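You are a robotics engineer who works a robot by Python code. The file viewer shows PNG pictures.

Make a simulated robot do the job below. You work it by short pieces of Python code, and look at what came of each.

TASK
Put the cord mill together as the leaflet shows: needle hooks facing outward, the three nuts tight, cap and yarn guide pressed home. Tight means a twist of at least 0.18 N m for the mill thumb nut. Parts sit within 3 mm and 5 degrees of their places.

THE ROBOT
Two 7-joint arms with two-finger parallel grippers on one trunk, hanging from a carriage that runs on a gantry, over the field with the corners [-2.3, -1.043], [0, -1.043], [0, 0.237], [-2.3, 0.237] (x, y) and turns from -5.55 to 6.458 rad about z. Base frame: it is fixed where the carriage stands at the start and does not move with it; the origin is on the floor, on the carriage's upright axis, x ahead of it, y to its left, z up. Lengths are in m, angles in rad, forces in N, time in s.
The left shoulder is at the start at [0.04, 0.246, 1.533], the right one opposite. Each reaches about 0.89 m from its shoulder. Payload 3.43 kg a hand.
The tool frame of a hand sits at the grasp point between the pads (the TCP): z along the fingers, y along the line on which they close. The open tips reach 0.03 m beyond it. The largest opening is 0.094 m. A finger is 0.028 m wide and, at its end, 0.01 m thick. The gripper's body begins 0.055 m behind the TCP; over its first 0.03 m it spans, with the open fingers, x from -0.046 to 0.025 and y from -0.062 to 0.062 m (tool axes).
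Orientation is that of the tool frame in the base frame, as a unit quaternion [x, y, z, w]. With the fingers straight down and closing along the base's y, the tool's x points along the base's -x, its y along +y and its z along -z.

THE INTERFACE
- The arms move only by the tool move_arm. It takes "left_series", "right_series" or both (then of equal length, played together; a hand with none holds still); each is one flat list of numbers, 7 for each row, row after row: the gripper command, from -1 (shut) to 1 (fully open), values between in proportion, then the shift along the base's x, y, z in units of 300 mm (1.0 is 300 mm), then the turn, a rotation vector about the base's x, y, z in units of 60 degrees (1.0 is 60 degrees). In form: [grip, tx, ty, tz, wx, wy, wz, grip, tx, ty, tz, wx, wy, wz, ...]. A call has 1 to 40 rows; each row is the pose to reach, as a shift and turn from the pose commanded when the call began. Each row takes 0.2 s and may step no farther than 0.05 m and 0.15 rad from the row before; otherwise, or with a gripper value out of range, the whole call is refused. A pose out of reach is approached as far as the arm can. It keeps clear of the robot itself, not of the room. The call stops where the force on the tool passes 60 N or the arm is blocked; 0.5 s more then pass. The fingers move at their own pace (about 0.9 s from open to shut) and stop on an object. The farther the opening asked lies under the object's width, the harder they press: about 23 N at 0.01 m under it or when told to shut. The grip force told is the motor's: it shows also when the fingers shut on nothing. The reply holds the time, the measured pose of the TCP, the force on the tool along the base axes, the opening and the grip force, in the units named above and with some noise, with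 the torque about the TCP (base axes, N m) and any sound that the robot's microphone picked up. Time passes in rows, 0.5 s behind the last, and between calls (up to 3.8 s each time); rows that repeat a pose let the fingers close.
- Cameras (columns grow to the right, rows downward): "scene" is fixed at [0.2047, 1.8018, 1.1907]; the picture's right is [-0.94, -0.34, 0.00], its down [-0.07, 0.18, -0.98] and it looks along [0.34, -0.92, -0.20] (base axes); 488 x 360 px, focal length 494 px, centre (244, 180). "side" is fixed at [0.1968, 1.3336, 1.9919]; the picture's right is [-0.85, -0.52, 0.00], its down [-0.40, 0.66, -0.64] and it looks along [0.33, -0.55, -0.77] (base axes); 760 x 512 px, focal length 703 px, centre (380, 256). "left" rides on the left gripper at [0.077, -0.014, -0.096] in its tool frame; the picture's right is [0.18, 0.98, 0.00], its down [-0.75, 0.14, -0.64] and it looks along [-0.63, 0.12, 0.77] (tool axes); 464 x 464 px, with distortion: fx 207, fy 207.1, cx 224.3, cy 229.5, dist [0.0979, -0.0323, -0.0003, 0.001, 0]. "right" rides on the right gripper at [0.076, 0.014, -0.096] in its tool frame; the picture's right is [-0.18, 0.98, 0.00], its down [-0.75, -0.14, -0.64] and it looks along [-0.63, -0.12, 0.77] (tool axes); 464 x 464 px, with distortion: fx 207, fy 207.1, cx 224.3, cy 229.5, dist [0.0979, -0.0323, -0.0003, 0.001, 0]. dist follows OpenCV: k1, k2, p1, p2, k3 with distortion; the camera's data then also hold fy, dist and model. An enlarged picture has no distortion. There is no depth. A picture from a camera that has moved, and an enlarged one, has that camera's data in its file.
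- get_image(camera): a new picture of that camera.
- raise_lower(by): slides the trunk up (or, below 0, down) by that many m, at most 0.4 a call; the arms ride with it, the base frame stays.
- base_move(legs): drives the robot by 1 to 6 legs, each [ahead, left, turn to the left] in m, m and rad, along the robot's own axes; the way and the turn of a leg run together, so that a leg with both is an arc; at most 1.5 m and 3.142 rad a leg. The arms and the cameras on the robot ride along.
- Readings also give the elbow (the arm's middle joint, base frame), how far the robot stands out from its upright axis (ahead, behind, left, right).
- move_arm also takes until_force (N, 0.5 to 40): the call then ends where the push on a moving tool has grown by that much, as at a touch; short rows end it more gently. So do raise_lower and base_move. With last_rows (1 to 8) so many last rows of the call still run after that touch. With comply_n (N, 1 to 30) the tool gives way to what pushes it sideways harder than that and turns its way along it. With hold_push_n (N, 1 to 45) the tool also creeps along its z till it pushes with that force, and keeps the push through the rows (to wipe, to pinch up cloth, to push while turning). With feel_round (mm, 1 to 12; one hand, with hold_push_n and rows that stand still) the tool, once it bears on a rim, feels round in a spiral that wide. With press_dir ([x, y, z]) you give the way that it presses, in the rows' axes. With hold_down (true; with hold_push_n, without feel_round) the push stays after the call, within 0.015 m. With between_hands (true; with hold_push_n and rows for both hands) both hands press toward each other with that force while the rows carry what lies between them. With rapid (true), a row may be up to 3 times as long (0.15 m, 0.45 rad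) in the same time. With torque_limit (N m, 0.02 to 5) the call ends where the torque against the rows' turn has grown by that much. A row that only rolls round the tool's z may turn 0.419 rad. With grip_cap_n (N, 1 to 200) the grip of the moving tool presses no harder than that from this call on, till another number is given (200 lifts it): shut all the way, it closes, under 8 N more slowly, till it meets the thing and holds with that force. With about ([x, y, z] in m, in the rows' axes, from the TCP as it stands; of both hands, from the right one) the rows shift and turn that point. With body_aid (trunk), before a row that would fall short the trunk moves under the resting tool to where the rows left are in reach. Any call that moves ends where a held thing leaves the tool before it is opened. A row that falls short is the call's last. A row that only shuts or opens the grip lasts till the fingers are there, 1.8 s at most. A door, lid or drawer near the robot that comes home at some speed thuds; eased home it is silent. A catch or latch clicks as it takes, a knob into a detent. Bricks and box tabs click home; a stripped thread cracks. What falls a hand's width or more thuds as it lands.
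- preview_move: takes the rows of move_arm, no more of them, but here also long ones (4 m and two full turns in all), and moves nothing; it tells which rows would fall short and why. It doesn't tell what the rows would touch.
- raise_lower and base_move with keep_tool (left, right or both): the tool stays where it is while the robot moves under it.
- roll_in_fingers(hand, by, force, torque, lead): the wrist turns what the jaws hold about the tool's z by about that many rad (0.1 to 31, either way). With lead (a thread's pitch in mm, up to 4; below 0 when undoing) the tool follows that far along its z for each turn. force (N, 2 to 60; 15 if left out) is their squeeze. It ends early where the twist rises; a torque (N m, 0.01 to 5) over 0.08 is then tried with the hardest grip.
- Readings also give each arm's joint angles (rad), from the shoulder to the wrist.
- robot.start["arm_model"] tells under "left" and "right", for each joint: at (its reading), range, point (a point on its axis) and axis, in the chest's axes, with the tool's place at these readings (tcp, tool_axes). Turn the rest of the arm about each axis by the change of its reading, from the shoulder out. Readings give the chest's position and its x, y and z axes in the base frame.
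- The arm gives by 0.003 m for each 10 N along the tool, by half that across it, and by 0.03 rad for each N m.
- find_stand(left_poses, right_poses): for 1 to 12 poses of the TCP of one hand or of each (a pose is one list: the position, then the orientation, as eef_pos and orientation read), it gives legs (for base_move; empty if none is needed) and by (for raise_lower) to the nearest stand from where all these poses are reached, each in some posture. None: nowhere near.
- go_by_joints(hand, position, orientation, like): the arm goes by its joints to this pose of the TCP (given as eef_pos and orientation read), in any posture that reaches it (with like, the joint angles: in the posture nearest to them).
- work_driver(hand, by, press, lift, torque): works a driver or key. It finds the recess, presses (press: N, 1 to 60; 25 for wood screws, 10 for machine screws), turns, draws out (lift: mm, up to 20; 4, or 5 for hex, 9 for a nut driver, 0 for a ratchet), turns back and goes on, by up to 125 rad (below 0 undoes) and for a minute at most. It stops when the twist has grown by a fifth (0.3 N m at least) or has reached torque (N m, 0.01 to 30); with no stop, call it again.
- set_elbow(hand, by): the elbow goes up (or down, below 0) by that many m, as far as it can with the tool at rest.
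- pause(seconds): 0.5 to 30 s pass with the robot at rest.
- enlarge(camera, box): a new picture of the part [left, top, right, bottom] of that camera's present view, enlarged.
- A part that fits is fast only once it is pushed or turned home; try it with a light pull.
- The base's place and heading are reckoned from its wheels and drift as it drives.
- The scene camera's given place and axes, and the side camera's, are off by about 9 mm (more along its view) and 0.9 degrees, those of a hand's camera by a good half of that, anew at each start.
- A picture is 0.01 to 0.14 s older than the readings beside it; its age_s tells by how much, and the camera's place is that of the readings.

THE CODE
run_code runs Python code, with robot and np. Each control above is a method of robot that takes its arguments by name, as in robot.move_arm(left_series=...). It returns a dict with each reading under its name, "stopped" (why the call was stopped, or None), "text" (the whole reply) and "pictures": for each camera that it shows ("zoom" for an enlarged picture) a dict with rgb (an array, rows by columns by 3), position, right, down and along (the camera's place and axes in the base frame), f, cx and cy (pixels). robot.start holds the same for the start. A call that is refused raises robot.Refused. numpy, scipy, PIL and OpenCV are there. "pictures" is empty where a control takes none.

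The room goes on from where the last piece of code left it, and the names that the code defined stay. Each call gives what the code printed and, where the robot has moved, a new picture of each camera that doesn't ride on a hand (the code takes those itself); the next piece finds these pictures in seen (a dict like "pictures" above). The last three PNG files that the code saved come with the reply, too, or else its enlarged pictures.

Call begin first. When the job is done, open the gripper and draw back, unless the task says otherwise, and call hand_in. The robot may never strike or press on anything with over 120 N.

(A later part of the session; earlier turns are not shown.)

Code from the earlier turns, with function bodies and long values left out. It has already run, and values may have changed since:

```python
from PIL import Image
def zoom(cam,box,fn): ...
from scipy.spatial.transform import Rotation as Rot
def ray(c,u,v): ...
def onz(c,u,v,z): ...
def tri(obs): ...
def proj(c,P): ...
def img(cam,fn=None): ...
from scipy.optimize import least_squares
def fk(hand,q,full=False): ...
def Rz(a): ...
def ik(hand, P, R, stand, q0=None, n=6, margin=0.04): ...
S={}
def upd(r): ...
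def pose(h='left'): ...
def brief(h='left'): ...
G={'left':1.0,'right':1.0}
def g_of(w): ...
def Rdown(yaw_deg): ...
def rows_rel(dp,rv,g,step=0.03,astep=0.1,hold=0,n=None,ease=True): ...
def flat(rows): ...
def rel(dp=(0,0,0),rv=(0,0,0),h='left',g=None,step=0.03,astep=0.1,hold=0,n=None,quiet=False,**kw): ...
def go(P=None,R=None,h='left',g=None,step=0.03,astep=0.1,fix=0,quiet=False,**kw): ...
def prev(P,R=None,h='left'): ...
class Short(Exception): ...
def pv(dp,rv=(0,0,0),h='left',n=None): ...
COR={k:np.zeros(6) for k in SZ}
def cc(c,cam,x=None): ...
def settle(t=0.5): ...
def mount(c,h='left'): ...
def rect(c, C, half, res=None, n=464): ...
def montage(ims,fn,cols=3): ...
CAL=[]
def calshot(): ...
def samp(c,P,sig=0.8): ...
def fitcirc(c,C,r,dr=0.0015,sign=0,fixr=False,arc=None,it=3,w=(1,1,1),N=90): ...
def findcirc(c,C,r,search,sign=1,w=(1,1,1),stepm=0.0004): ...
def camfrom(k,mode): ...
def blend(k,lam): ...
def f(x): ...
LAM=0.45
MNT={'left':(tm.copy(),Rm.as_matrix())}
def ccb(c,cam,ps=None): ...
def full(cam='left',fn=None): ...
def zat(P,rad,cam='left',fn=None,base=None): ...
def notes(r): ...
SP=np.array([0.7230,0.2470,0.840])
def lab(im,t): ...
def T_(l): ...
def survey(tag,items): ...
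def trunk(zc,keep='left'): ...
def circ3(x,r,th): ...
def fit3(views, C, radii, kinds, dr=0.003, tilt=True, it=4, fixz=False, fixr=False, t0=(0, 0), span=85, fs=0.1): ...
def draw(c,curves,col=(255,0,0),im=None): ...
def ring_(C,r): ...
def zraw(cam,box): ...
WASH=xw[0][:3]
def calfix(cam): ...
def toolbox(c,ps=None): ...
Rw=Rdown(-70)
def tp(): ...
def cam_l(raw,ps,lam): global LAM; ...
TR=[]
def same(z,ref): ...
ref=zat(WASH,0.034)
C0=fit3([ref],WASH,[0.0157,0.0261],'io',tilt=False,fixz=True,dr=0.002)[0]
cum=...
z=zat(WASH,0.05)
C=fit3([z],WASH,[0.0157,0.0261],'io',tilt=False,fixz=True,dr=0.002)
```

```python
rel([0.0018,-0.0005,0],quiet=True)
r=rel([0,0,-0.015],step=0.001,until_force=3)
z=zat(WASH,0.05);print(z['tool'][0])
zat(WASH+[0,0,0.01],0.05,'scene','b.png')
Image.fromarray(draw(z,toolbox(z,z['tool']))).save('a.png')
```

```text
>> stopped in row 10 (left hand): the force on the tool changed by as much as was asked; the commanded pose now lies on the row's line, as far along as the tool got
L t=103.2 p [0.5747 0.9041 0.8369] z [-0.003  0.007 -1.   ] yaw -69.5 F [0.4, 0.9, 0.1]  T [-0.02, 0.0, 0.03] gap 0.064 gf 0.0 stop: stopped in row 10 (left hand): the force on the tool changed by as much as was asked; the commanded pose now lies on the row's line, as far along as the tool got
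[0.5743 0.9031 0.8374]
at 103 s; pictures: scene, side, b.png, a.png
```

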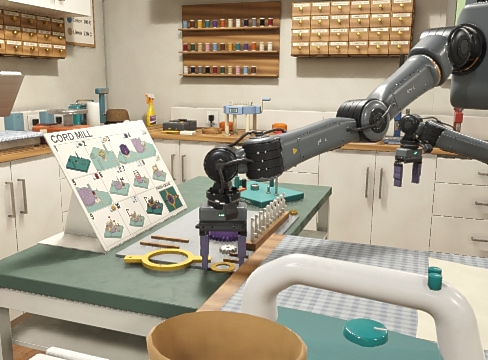

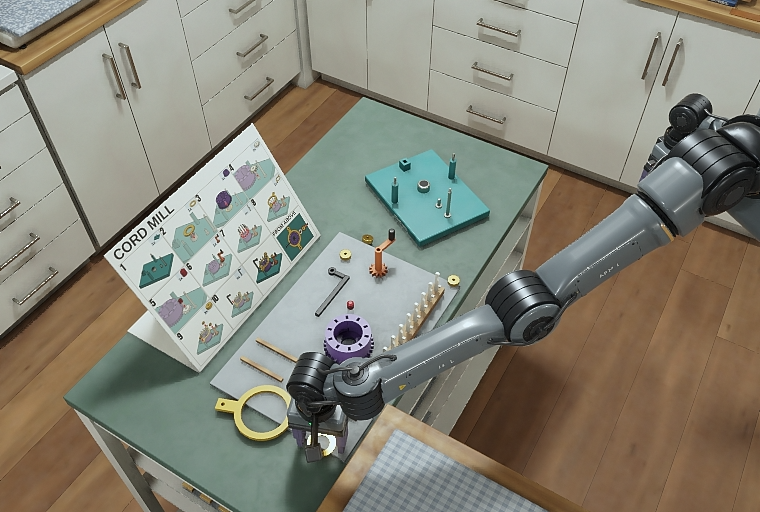

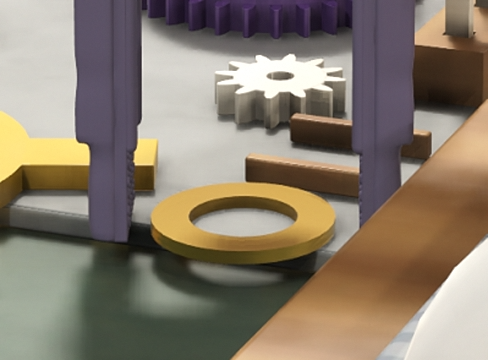

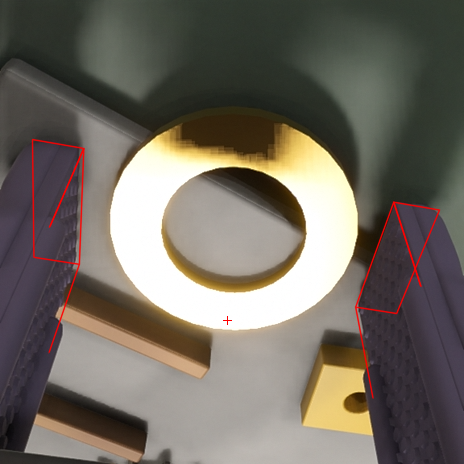

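```python
def brief(h='left'):
    p,R=pose(h);st=S['stopped']
    print(h[0].upper(),'t=%.1f'%S['clock'],'p',p,'z',R[:,2].round(3),'yaw %.1f'%np.degrees(np.arctan2(-R[0,1],R[1,1])),'F',S.get(h+'_mean force',S[h+'_force']),'T',S[h+'_wrist_torque'],'gap',S[h+'_finger_gap'],'gf',S[h+'_gripper_force'],'STOP' if st else '')
def notes(r):
    ks=('clock','left_','right_','trunk travel','robot x','stands out','chest','left joints allow','right joints allow','pictures')
    bad=False
    for l in r['text'].split('\n'):
        if not l.startswith(ks):
            print('   >>',l.replace("; the commanded pose now lies on the row's line, as far along as the tool got",''))
            if 'out of reach' in l: bad=True
    if bad: brief(); raise Short()
for i in range(5):
    rel([0,0,-0.0005],hold=3)
    if S['left_mean force'][2]>2.5: break
```

```text
L t=104.1 p [0.5752 0.9043 0.8369] z [-0.001  0.006 -1.   ] yaw -69.6 F [-0.49, -0.61, 2.3] T [-0.02, -0.04, 0.0] gap 0.0639 gf 0.0 
L t=105.0 p [0.5748 0.9042 0.8369] z [-0.001  0.006 -1.   ] yaw -69.6 F [0.74, -0.15, 2.1] T [-0.04, -0.02, 0.01] gap 0.064 gf 0.1 
L t=105.9 p [0.5748 0.9042 0.8369] z [-0.001  0.006 -1.   ] yaw -69.6 F [0.96, -0.85, 4.99] T [-0.1, -0.04, 0.02] gap 0.064 gf 0.1
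at 106 s; pictures: scene, side
```

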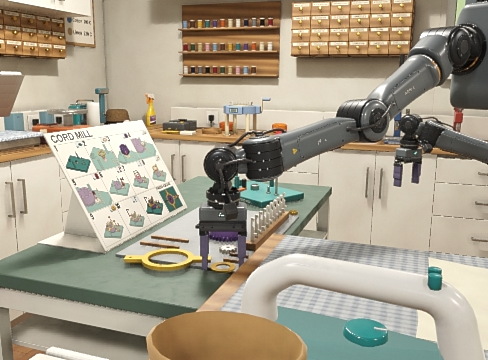

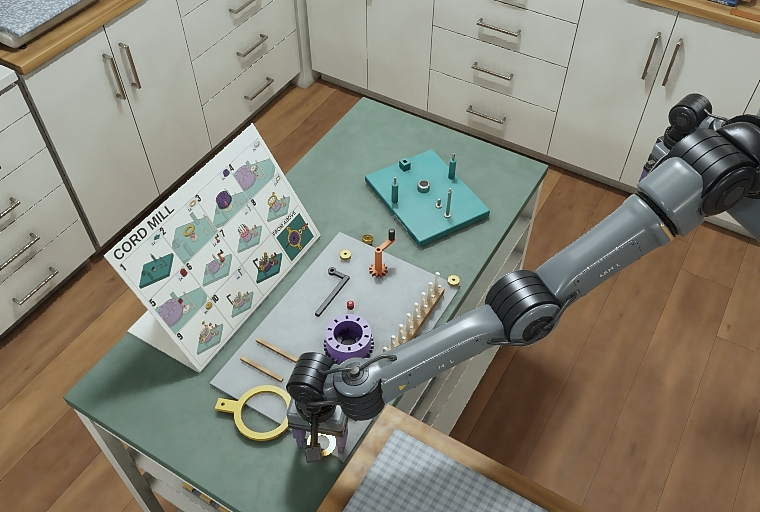

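```python
def grip(w=None,h='left',cap=None,quiet=False,n=2):
    G[h]=-1.0 if w is None else g_of(w)
    kw={} if cap is None else dict(grip_cap_n=cap)
    r=upd(robot.move_arm(**{h+'_series':flat([[G[h],0,0,0,0,0,0]]*n)},**kw));notes(r)
    if not quiet: brief(h)
    return r
rel([0,0,0.0014],hold=3)
grip(0.055);grip(0.040)
rel([0,0,0.012],step=0.004)
z=zat(pose()[0]+[0,0,-0.028],0.045,fn='a.png');zat(WASH+[0,0,0.01],0.05,'scene','b.png')
```

```text
L t=106.8 p [0.5744 0.904  0.8369] z [-0.001  0.006 -1.   ] yaw -69.6 F [0.28, -0.29, 2.73] T [-0.08, -0.03, 0.01] gap 0.0638 gf 0.1 
L t=107.8 p [0.572  0.903  0.8386] z [-0.002  0.004 -1.   ] yaw -69.6 F [-0.01, -0.65, 2.86] T [-0.06, -0.06, -0.01] gap 0.0547 gf 0.0 
L t=108.8 p [0.572  0.9032 0.8388] z [-0.002  0.004 -1.   ] yaw -69.6 F [-0.86, -1.23, 3.58] T [0.0, 0.0, 0.0] gap 0.05 gf 23.4 
L t=109.8 p [0.5726 0.9035 0.8501] z [-0.002  0.004 -1.   ] yaw -69.6 F [0.4, 0.3, -0.6] T [0.02, -0.01, 0.0] gap 0.05 gf 22.9
at 110 s; pictures: scene, side, a.png, b.png
```

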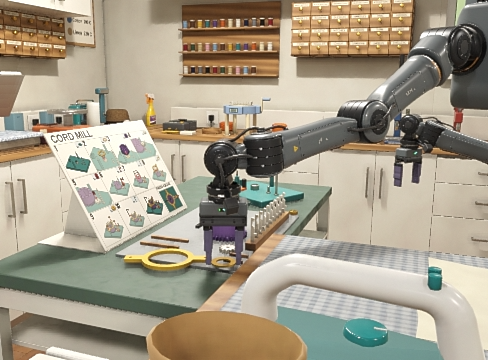

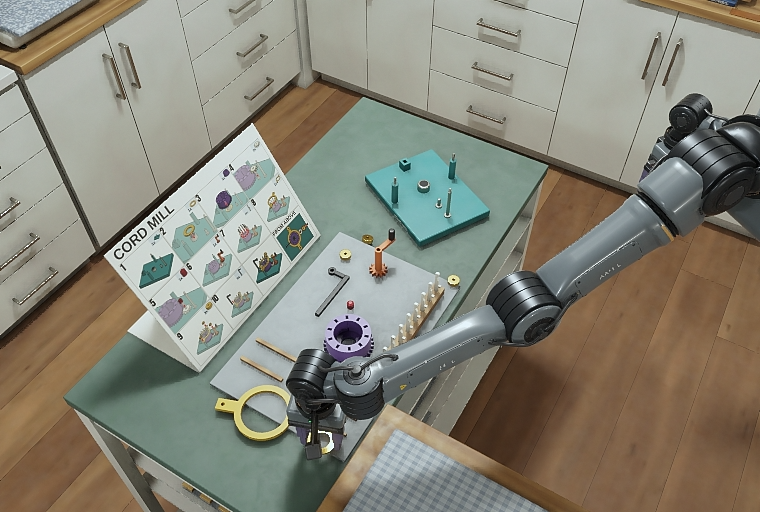

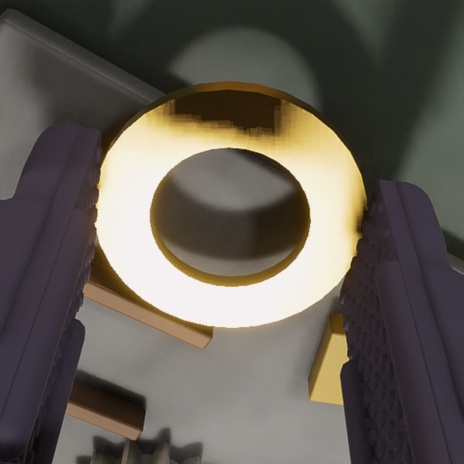

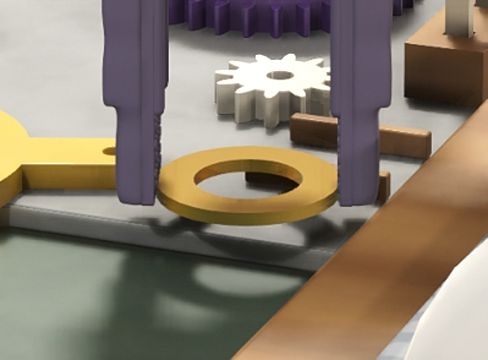

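```python
def intool(P,c): p,R=c['tool'];return R.T@(np.array(P)-p)
p,R=z['tool']
x=fit3([z],p+R@[0,0,0.026],[0.0156,0.026],'io',dr=0.003,fixr=False,fixz=True,tilt=True,span=70);print(x,intool(x[0][:3],z))
x=fit3([z],x[0][:3],[0.0155,0.026],'io',dr=0.001,fixr=True,tilt=True,span=70);print(x,intool(x[0][:3],z))
Image.fromarray(draw(z,[ring_(x[0],0.0155),ring_(x[0],0.026)])).save('a.png')
rel([0,0,0.03],quiet=True)
upd(robot.raise_lower(by=0.09));brief()
go([0.60,0.70,0.97],Rdown(-60))
trunk(1.44)
prev([0.723,0.247,0.95],Rdown(-29))
```

```text
(array([ 0.5711,  0.9053,  0.8236, -0.0018,  0.001 ,  0.0152,  0.0258]), 0.019, 1.0) [ 0.0021 -0.0004  0.026 ]
(array([ 0.5716,  0.9043,  0.8218, -0.0015,  0.0013,  0.0155,  0.026 ]), 0.045, 1.0) [ 0.0009 -0.0003  0.0277]
L t=112.1 p [0.5715 0.9035 0.9687] z [-0.002  0.004 -1.   ] yaw -69.6 F [0.0, 0.8, -0.5] T [0.01, -0.01, -0.01] gap 0.05 gf 23.4 
L t=114.0 p [0.6033 0.7006 0.9693] z [ 0.001  0.006 -1.   ] yaw -60.3 F [0.2, 0.1, -0.3] T [-0.04, -0.02, 0.0] gap 0.05 gf 23.0 
every row is in reach
at 116 s; pictures: scene, side, a.png
```

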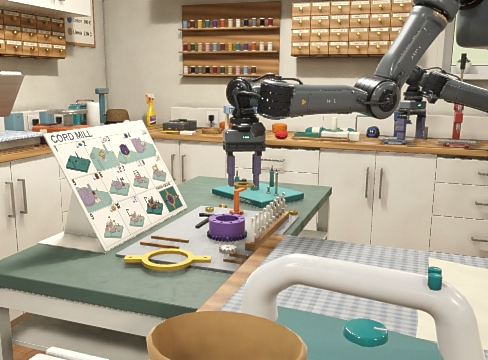

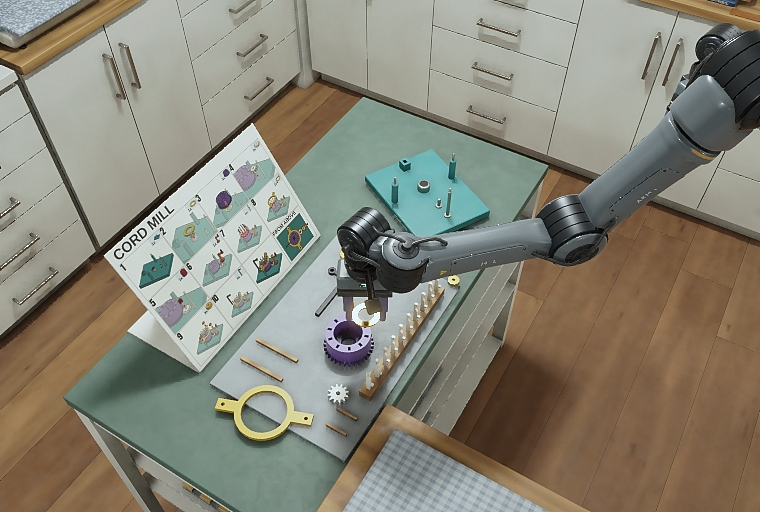

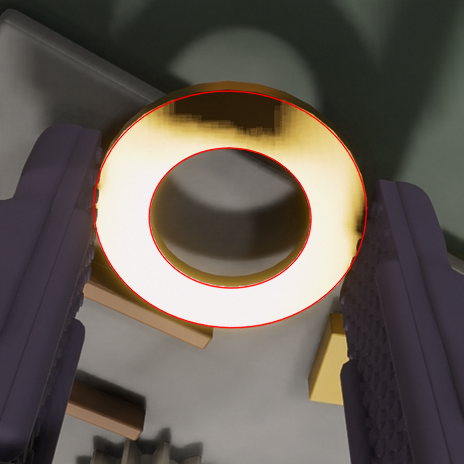

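```python
Rp=Rdown(-74);wt=np.array([0.0012,-0.0003,0.0272])
go([0.70,0.33,0.97],Rp,quiet=True)
go([0.723,0.247,0.95],Rp,quiet=True)
trunk(1.40)
def spindle(z,guess=None):
    C=findcirc(z,SP if guess is None else guess,0.011,0.006)
    x=fit3([z],C,[0.011],'a',dr=0.001,fixr=True,tilt=False);return x
settle();z=zat(SP,0.045,fn='a.png');print(spindle(z))
go(np.r_[SP[:2],0.885]-Rp@wt*[1,1,0],Rp,step=0.02);settle()
z=zat(SP+[0,0,0.008],0.04,fn='b.png');zat(SP+[0,0,0.01],0.04,'side','c.png')
```

```text
(array([0.7234, 0.2473, 0.8397, 0.    , 0.    , 0.011 ]), 0.021, 0.95)
L t=122.6 p [0.7227 0.2454 0.8869] z [ 0.003  0.    -1.   ] yaw -74.2 F [-0.7, -0.5, -0.9] T [-0.03, 0.02, 0.04] gap 0.05 gf 23.2
at 123 s; pictures: scene, side, a.png, b.png, c.png
```

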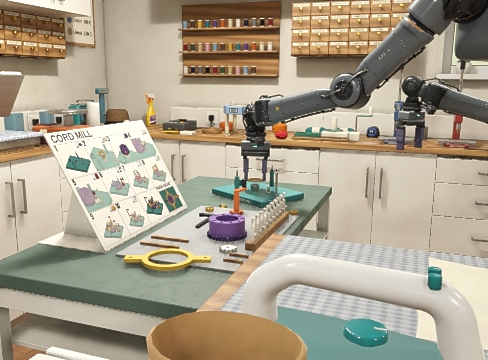

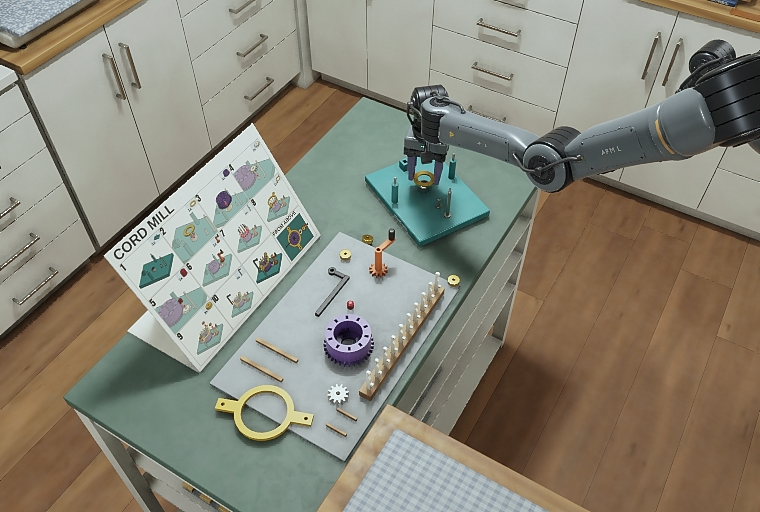

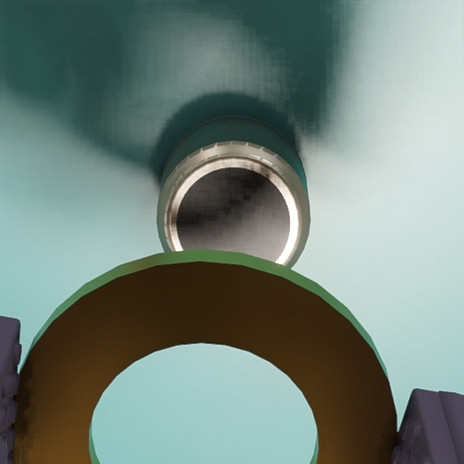

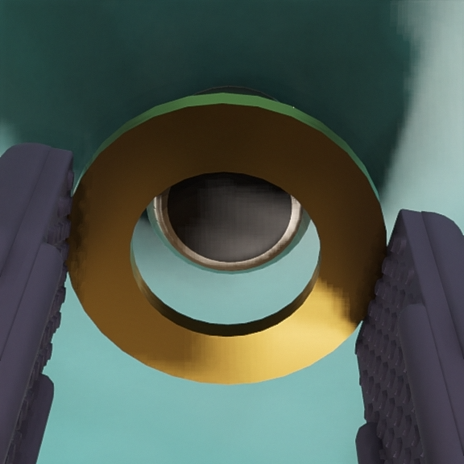

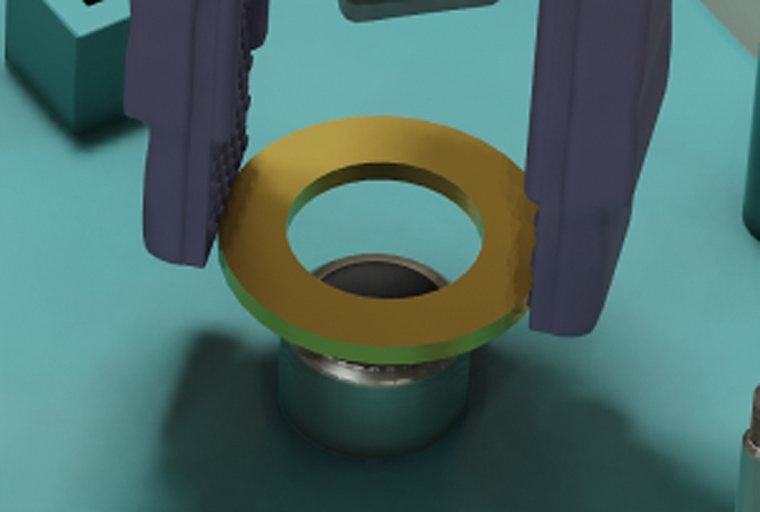

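```python
def w_off():
    z=zat(SP+[0,0,0.003],0.034);p,R=z['tool']
    w=fit3([z],p+R@wt,[0.0154,0.026],'io',dr=0.001,fixr=True,fixz=True,tilt=False,span=70)
    s=fit3([z],SP,[0.011],'o',dr=0.0015,fixr=True,fixz=True,tilt=False,span=100)
    Image.fromarray(draw(z,[ring_(w[0],0.0154),ring_(w[0],0.026),ring_(s[0],0.011)])).save('a.png')
    print(w,s);return s[0][:3]-w[0][:3]
rel([0,0.0006,-0.013],step=0.005,hold=1)
d=w_off();print(d)
```

```text
L t=124.1 p [0.7238 0.2475 0.872 ] z [ 0.001  0.002 -1.   ] yaw -74.2 F [-0.5, 0.7, -0.4] T [0.0, -0.01, -0.02] gap 0.05 gf 23.2 
(array([0.7232, 0.2479, 0.8449, 0.    , 0.    , 0.0154, 0.026 ]), 0.047, 0.97) (array([0.7241, 0.2456, 0.84  , 0.    , 0.    , 0.011 ]), 0.044, 1.0)
[ 0.0009 -0.0023 -0.0049]
at 124 s; pictures: scene, side, a.png
```

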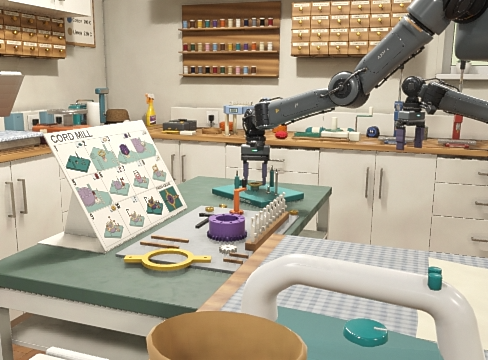

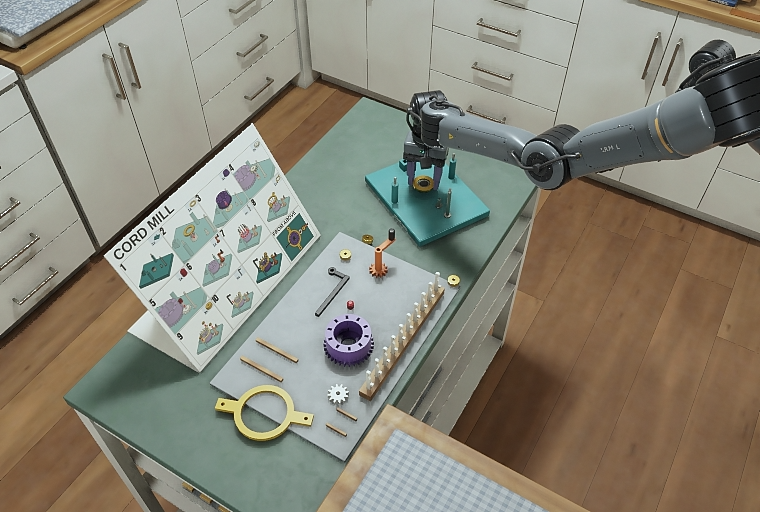

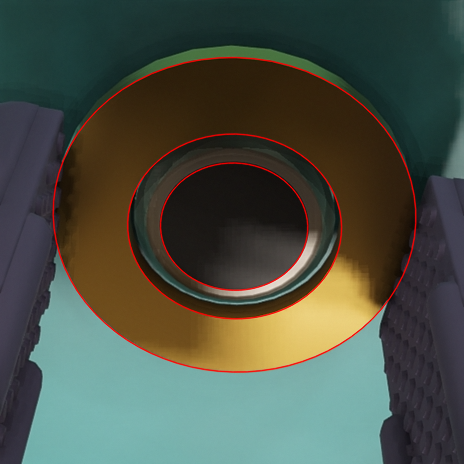

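```python
z=zat(SP+[0,0,0.003],0.034);p,R=z['tool']
s=fit3([z],[0.7241,0.2456,0.84],[0.011],'a',dr=0.0007,fixr=True,tilt=False);print(s)
w=fit3([z],p+R@wt,[0.0154,0.026],'io',dr=0.001,fixz=True,tilt=False,span=80);print(w)
z2=zat(SP+[0,0,0.003],0.035,'side');z3=zat(SP+[0,0,0.003],0.035,'scene')
cv=[ring_(w[0],0.0154),ring_(w[0],0.026),ring_(s[0],0.011)]
Image.fromarray(draw(z2,cv)).save('a.png');Image.fromarray(draw(z3,cv)).save('b.png')
```

```text
(array([0.7238, 0.2464, 0.8412, 0.    , 0.    , 0.011 ]), 0.023, 1.0)
(array([0.7232, 0.2479, 0.8449, 0.    , 0.    , 0.0153, 0.026 ]), 0.045, 0.97)
at 124 s; pictures: a.png, b.png
```

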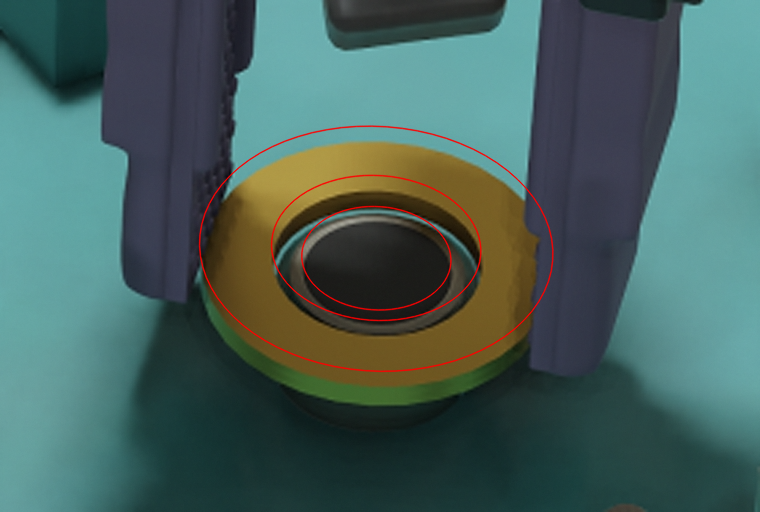

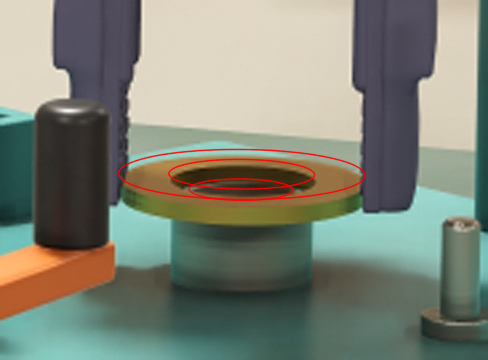

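```python
rel([0.0006,-0.0015,0],hold=1)
r=rel([0,0,-0.022],step=0.002,until_force=4)
z=zat(SP,0.04,fn='a.png');zat(SP,0.035,'scene','b.png');print(z['tool'][0])
```

```text
L t=124.6 p [0.7232 0.246  0.8718] z [ 0.001  0.002 -1.   ] yaw -74.2 F [-0.4, -0.3, 0.3] T [0.04, 0.01, 0.02] gap 0.05 gf 22.7 
   >> stopped in row 5 (left hand): the force on the tool changed by as much as was asked
L t=126.2 p [0.7234 0.2454 0.8666] z [ 0.001  0.002 -1.   ] yaw -74.2 F [-0.5, 0.0, -0.6] T [-0.01, 0.01, 0.02] gap 0.0494 gf 22.4 STOP
[0.7238 0.2452 0.8665]
at 126 s; pictures: scene, side, a.png, b.png
```

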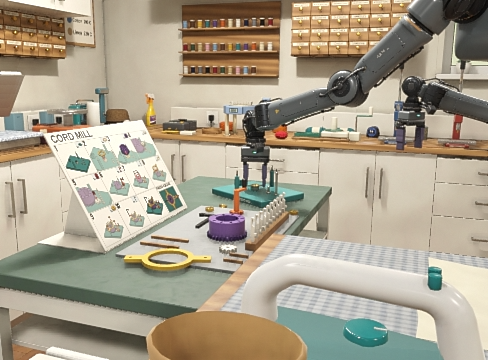

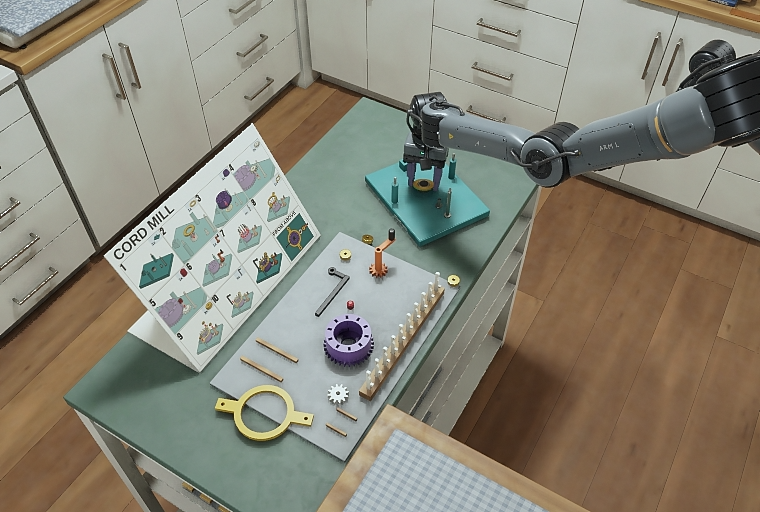

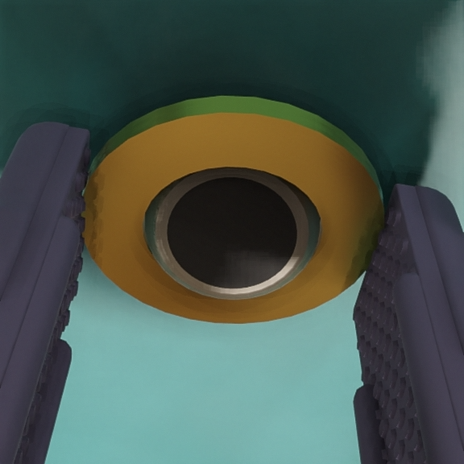

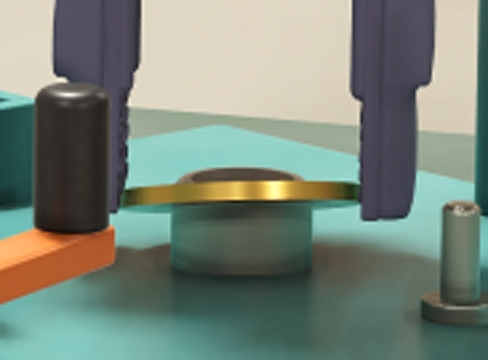

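```python
p,R=z['tool']
t0=R[:,1][:2]*0.2
best=None
for sgn in(1,-1):
    w=fit3([z],p+R@wt,[0.0153,0.026],'io',dr=0.002,fixr=True,tilt=True,span=85,t0=t0*sgn,it=5);print(w,intool(w[0][:3],z))
    if best is None or w[2]>best[2]: best=w
w=best
s=fit3([z],[0.7238,0.2464,0.841],[0.011],'a',dr=0.0012,fixr=True,tilt=False);print(s)
Image.fromarray(draw(z,[ring_(w[0],0.0154),ring_(w[0],0.026),ring_(s[0],0.011)])).save('a.png');zat(SP,0.035,'side','b.png')
```

```text
(array([0.7235, 0.246 , 0.839 , 0.2413, 0.1233, 0.0153, 0.026 ]), 0.044, 0.96) [ 0.0008 -0.0002  0.0276]
(array([ 0.7238,  0.2434,  0.8341, -0.1726, -0.1969,  0.0153,  0.026 ]), 0.33, 0.45) [-0.0017 -0.0006  0.0324]
(array([0.7231, 0.2468, 0.8412, 0.    , 0.    , 0.011 ]), 0.023, 1.0)
at 126 s; pictures: a.png, b.png
```

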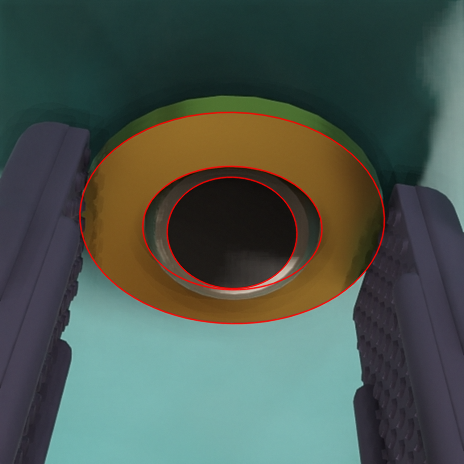

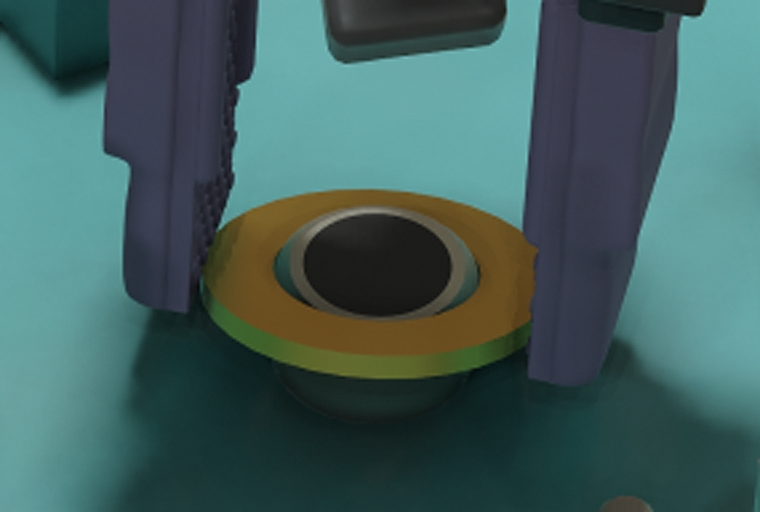

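```python
wt=intool(w[0][:3],z)
rel([-0.0003,0.0007,0.0005],quiet=True)
rel([0,0,0],[-0.2413,-0.1233,0],astep=0.04,about=[float(t) for t in pose()[1]@wt],hold=1)
z=zat(SP,0.036);p,R=z['tool']
w=fit3([z],p+R@wt,[0.0153,0.026],'io',dr=0.0015,fixr=True,tilt=True,span=85,it=5);print(w,intool(w[0][:3],z))
s=fit3([z],findcirc(z,[0.7238,0.2464,0.841],0.011,0.004),[0.011],'a',dr=0.0012,fixr=True,tilt=False);print(s)
Image.fromarray(draw(z,[ring_(w[0],0.0154),ring_(w[0],0.026),ring_(s[0],0.011)])).save('a.png');zat(SP,0.035,'scene','b.png')
```

```text
L t=128.2 p [0.719  0.2509 0.8662] z [ 0.124 -0.232 -0.965] yaw -73.4 F [0.4, 1.7, -0.3] T [0.02, 0.0, -0.01] gap 0.0494 gf 23.0 
(array([0.7232, 0.2462, 0.8392, 0.012 , 0.0029, 0.0153, 0.026 ]), 0.066, 0.95) [ 0.0011 -0.0002  0.027 ]
(array([0.7236, 0.2462, 0.8406, 0.    , 0.    , 0.011 ]), 0.023, 1.0)
at 128 s; pictures: scene, side, a.png, b.png
```

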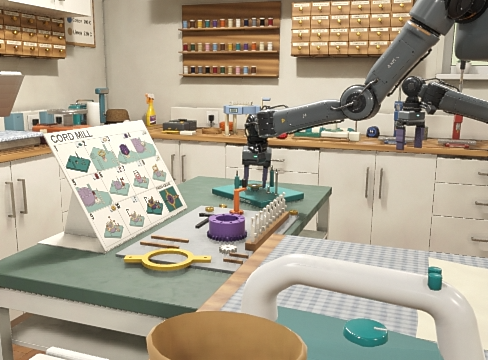

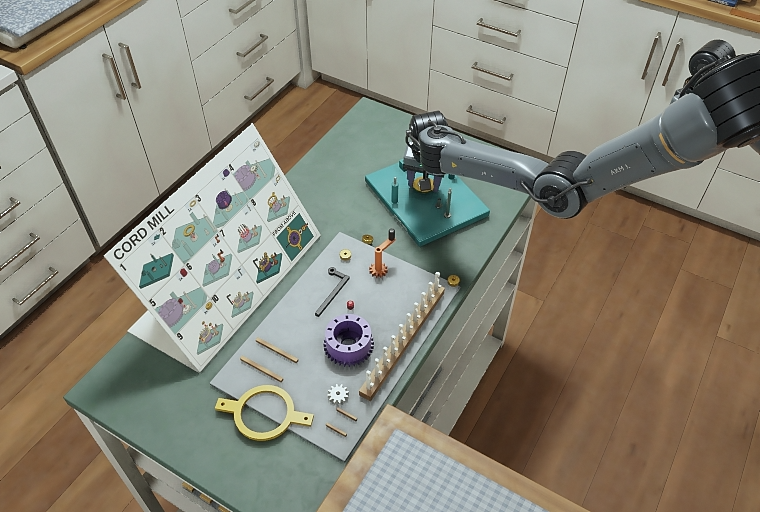

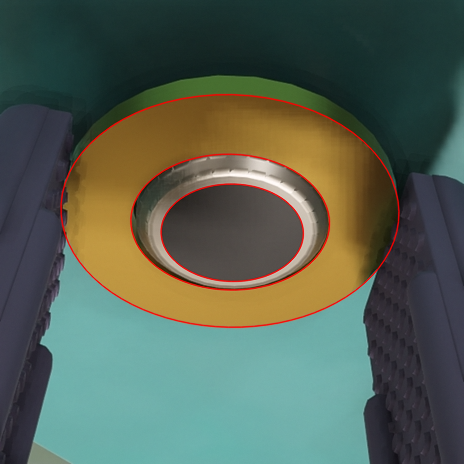

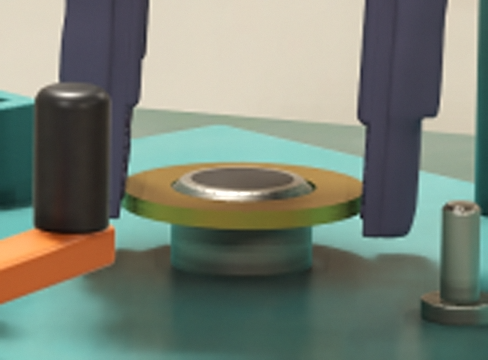

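```python
r=rel([0.0002,0,-0.016],step=0.002,until_force=4)
z=zat(SP,0.04,fn='a.png');zat(SP,0.035,'scene','b.png');print(z['tool'][0])
```

```text
>> stopped in row 6 (left hand): the force on the tool changed by as much as was asked
L t=130.0 p [0.7202 0.2523 0.8573] z [ 0.125 -0.236 -0.964] yaw -73.5 F [1.0, 0.5, 1.2] T [-0.01, 0.03, 0.03] gap 0.0494 gf 22.9 STOP
[0.72   0.2521 0.8568]
at 130 s; pictures: scene, side, a.png, b.png
```

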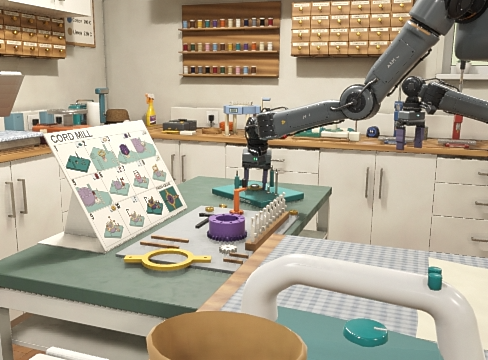

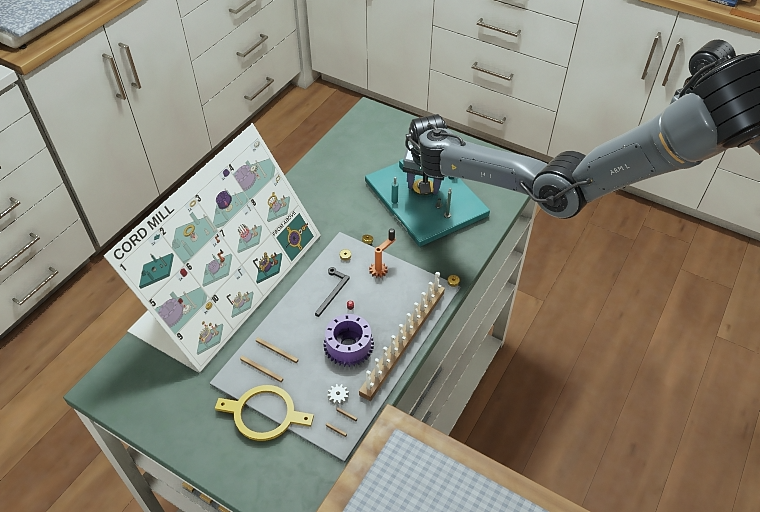

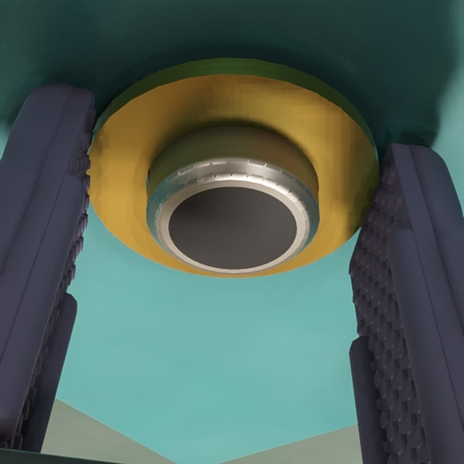

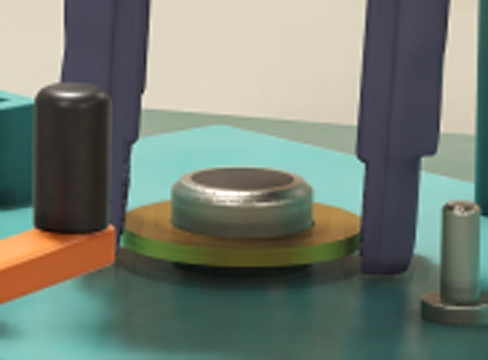

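```python
rel([0,0,0.001],quiet=True);grip(0.062)
rel([0,0,0.02],step=0.01,quiet=True)
go([0.723,0.247,0.95],Rdown(-20));settle()
z=zat(SP-[0,0,0.01],0.04);w=fit3([z],np.r_[SP[:2],0.826],[0.026],'o',dr=0.002,fixr=True,tilt=True,span=120,it=5);print(w)
s=fit3([z],findcirc(z,SP,0.011,0.004),[0.011],'a',dr=0.0012,fixr=True,tilt=False);print(s)
Image.fromarray(draw(z,[ring_(w[0],0.026)])).save('a.png');zat(SP,0.035,'scene','b.png')
```

```text
L t=131.5 p [0.7202 0.2524 0.8592] z [ 0.125 -0.236 -0.964] yaw -73.5 F [0.12, 0.11, -0.22] T [-0.01, 0.02, 0.01] gap 0.0615 gf 0.1 
L t=134.7 p [0.7238 0.2486 0.9488] z [ 0.005  0.005 -1.   ] yaw -19.9 F [-0.5, -0.6, 0.2] T [-0.03, 0.0, -0.02] gap 0.0615 gf 0.1 
(array([ 0.7228,  0.2482,  0.8252, -0.    , -0.0044,  0.026 ]), 0.043, 1.0)
(array([0.7232, 0.2484, 0.8389, 0.    , 0.    , 0.011 ]), 0.023, 1.0)
at 135 s; pictures: scene, side, a.png, b.png
```

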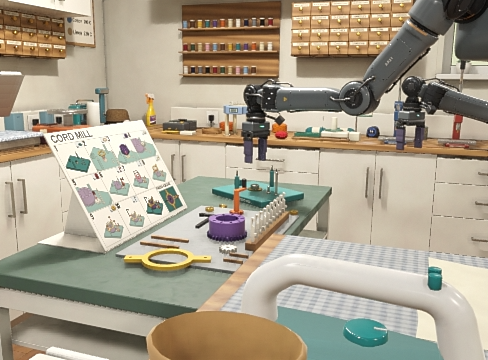

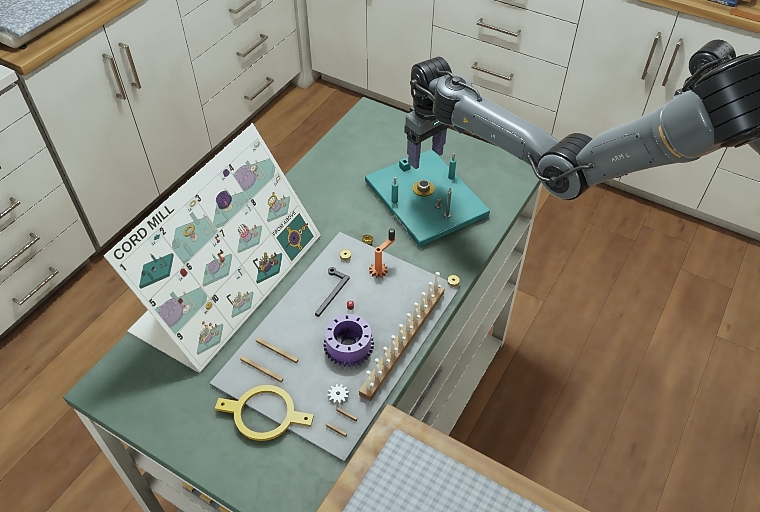

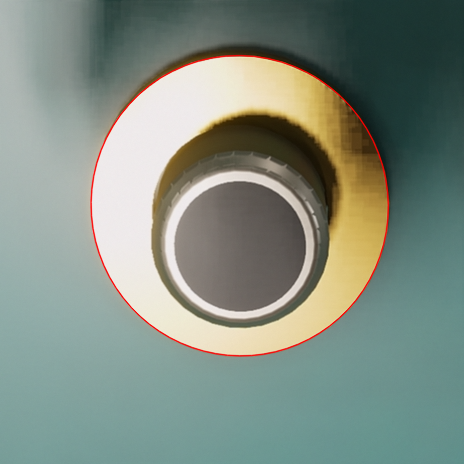

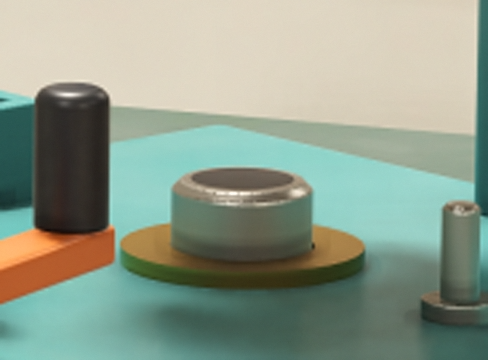

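```python
CAL2=[]
def calshot2():
    z=zat(SP,0.022);C=findcirc(z,SP+[0,0,0.001],0.011,0.004)
    ft=fitcirc(z,C,0.011,0.0008,sign=1)
    if ft[3]>0.9: CAL2.append(dict(raw=z['raw'],pose=pose(),uv=proj(z,ft[0]),euv=proj(z,ft[4][::6]),q=list(S['left_joint angles'])))
    else: print('bad fit',ft[:4])
rng=np.random.default_rng(2)
for yaw in (-20,-70,-120,-170,-100,-30,20,70,110,50):
    R=Rdown(yaw)
    for k,(zz,tl) in enumerate([(0.95,0),(0.878,0),(0.90,0),(0.94,1)]):
        Rr=R
        off=rng.uniform(-1,1,2)*(0.006 if zz<0.92 else 0.02)
        if tl:
            a=rng.uniform(0,2*np.pi);Rr=Rot.from_rotvec(0.3*np.array([np.cos(a),np.sin(a),0])).as_matrix()@R;zz=0.95
        try: go([SP[0]+off[0],SP[1]+off[1],zz],Rr,astep=0.14,quiet=True,hold=2)
        except Short: continue
        calshot2()
print(len(CAL2));brief();full('left','a.png')
```

```text
bad fit (array([0.7211, 0.2471, 0.841 ]), np.float64(0.010908940689964203), 0.015884502779156713, 0.8444444444444444)
bad fit (array([0.7227, 0.2464, 0.841 ]), np.float64(0.010976057686084197), 0.01569092502222598, 0.8666666666666667)
38
L t=185.5 p [0.7355 0.2323 0.95  ] z [-0.098  0.273 -0.957] yaw 50.8 F [0.01, 0.04, -0.21] T [-0.02, 0.0, 0.0] gap 0.0615 gf 0.0
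at 186 s; pictures: scene, side, a.png
```

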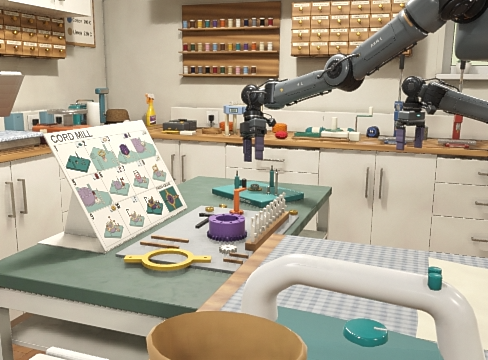

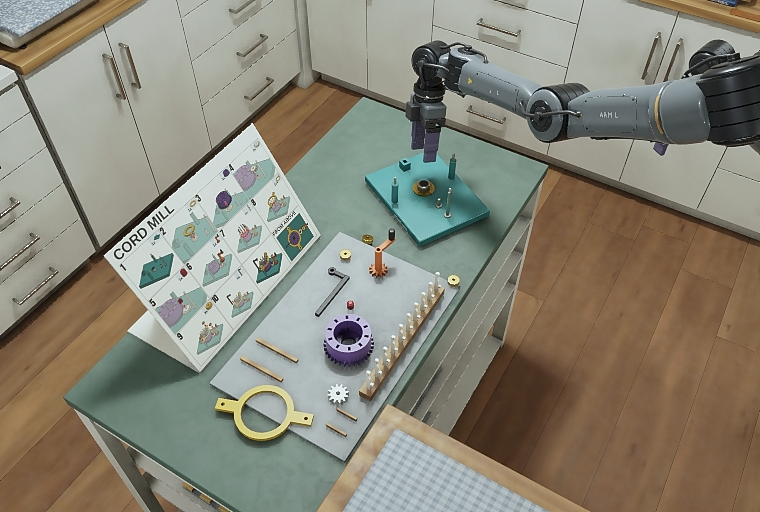

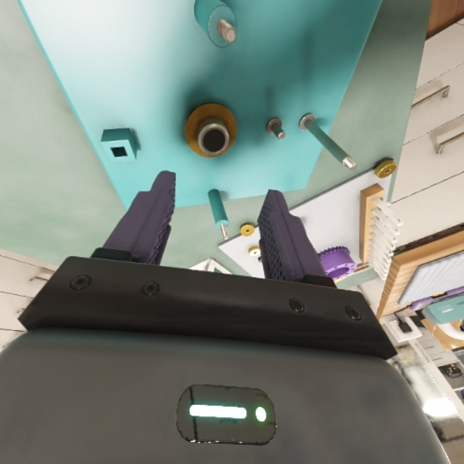

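```python
go([SP[0],SP[1],0.93],Rdown(0),quiet=True);grip(0.002,quiet=True)
go([SP[0],SP[1],0.878],Rdown(0),quiet=True)
TZ=[]
for i in range(4):
    rel([0,0,-0.012],step=0.001,until_force=3,quiet=True);rel([0,0,-0.0004],hold=3,quiet=True)
    c=full();TZ.append(c['tool'][0][2]);print(pose()[0],c['tool'][0],S['left_mean force'])
    if i==3: z=zat(SP,0.025);Image.fromarray(draw(z,toolbox(z,z['tool']))).save('a.png');zat(SP,0.025,'scene','b.png')
    rel([0,0,0.005],quiet=True)
rel([0,0,0.07],quiet=True)
ALL=CAL2+[dict(raw=k['z']['raw'],pose=k['pose'],uv=k['uv'],euv=k['euv'],q=k['q']) for k in CAL]
ms=[(k['pose'][1].T@(k['raw']['position']-k['pose'][0]),k['pose'][1].T@np.c_[k['raw']['right'],k['raw']['down'],k['raw']['along']]) for k in ALL]
Rm=Rot.from_matrix([m[1] for m in ms]).mean();tm=np.mean([m[0] for m in ms],0);print(tm,np.std([m[0] for m in ms],0)*1e3)
MNT['left']=(tm.copy(),Rm.as_matrix())
for k in ALL:
    k['dirs']=np.c_[(np.r_[[k['uv']],k['euv']]-[k['raw']['cx'],k['raw']['cy']])/k['raw']['f'],np.ones(len(k['euv'])+1)]
def f(x,lam,zt=None):
    global LAM
    out=[];LAM=lam;COR['left']=x[:6]
    for k in ALL:
        c=ccb(k['raw'],'left',k['pose']);D=k['dirs']@np.array([c['right'],c['down'],c['along']]);o_=c['position']
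        E=o_+D*((x[8]-o_[2])/D[:,2])[:,None]
        rm=np.linalg.norm(E[1:]-E[0],axis=1).mean();Pc=o_+(E[0]-o_)*x[9]/rm
        out+=list((Pc-x[6:9])*1e3)
    return np.array(out)
for lam in (0,0.3,0.5,0.7,1):
    o=least_squares(f,np.r_[COR['left'],SP,0.011],args=(lam,),x_scale=1e-3)
    J=o.jac;sd_=np.sqrt(np.diag(np.linalg.inv(J.T@J)))*np.std(o.fun)
    print(lam,(o.x*1e3).round(2),o.fun.reshape(-1,3).std(0).round(2))
print((sd_*1e3).round(2))
```

```text
>> stopped in row 7 (left hand): the force on the tool changed by as much as was asked
[0.722  0.2456 0.8725] [0.7216 0.246  0.8718] [0.0, -0.2, -0.29]
   >> stopped in row 7 (left hand): the force on the tool changed by as much as was asked
[0.7217 0.2471 0.8721] [0.7208 0.2465 0.8712] [-0.31, -0.22, -0.02]
   >> stopped in row 6 (left hand): the force on the tool changed by as much as was asked
[0.7195 0.2465 0.8733] [0.7201 0.2467 0.8723] [0.01, 0.28, 0.13]
   >> stopped in row 9 (left hand): the force on the tool changed by as much as was asked
[0.7223 0.246  0.8718] [0.7218 0.2461 0.8715] [0.3, -0.06, 0.16]
[ 0.0766 -0.0146 -0.0965] [1.0274 0.8616 0.8067]
0 [  4.47   0.51  -1.17   1.58  -7.24  -7.53 722.77 246.96 841.52  10.92] [0.7  0.56 0.65]
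0.3 [  4.56   0.81  -1.21   1.9   -8.12  -5.85 722.99 247.   841.89  10.91] [0.56 0.48 0.52]
0.5 [  4.62   1.    -1.23   2.11  -8.71  -4.73 723.14 247.03 842.13  10.9 ] [0.48 0.5  0.47]
0.7 [  4.68   1.2   -1.26   2.33  -9.29  -3.6  723.29 247.06 842.38  10.89] [0.45 0.55 0.49]
1 [  4.77   1.49  -1.31   2.64 -10.17  -1.92 723.51 247.11 842.76  10.88] [0.48 0.7  0.59]
[0.46 0.5  0.49 1.92 2.6  2.71 0.08 0.08 0.62 0.02]
at 205 s; pictures: scene, side, a.png, b.png
```

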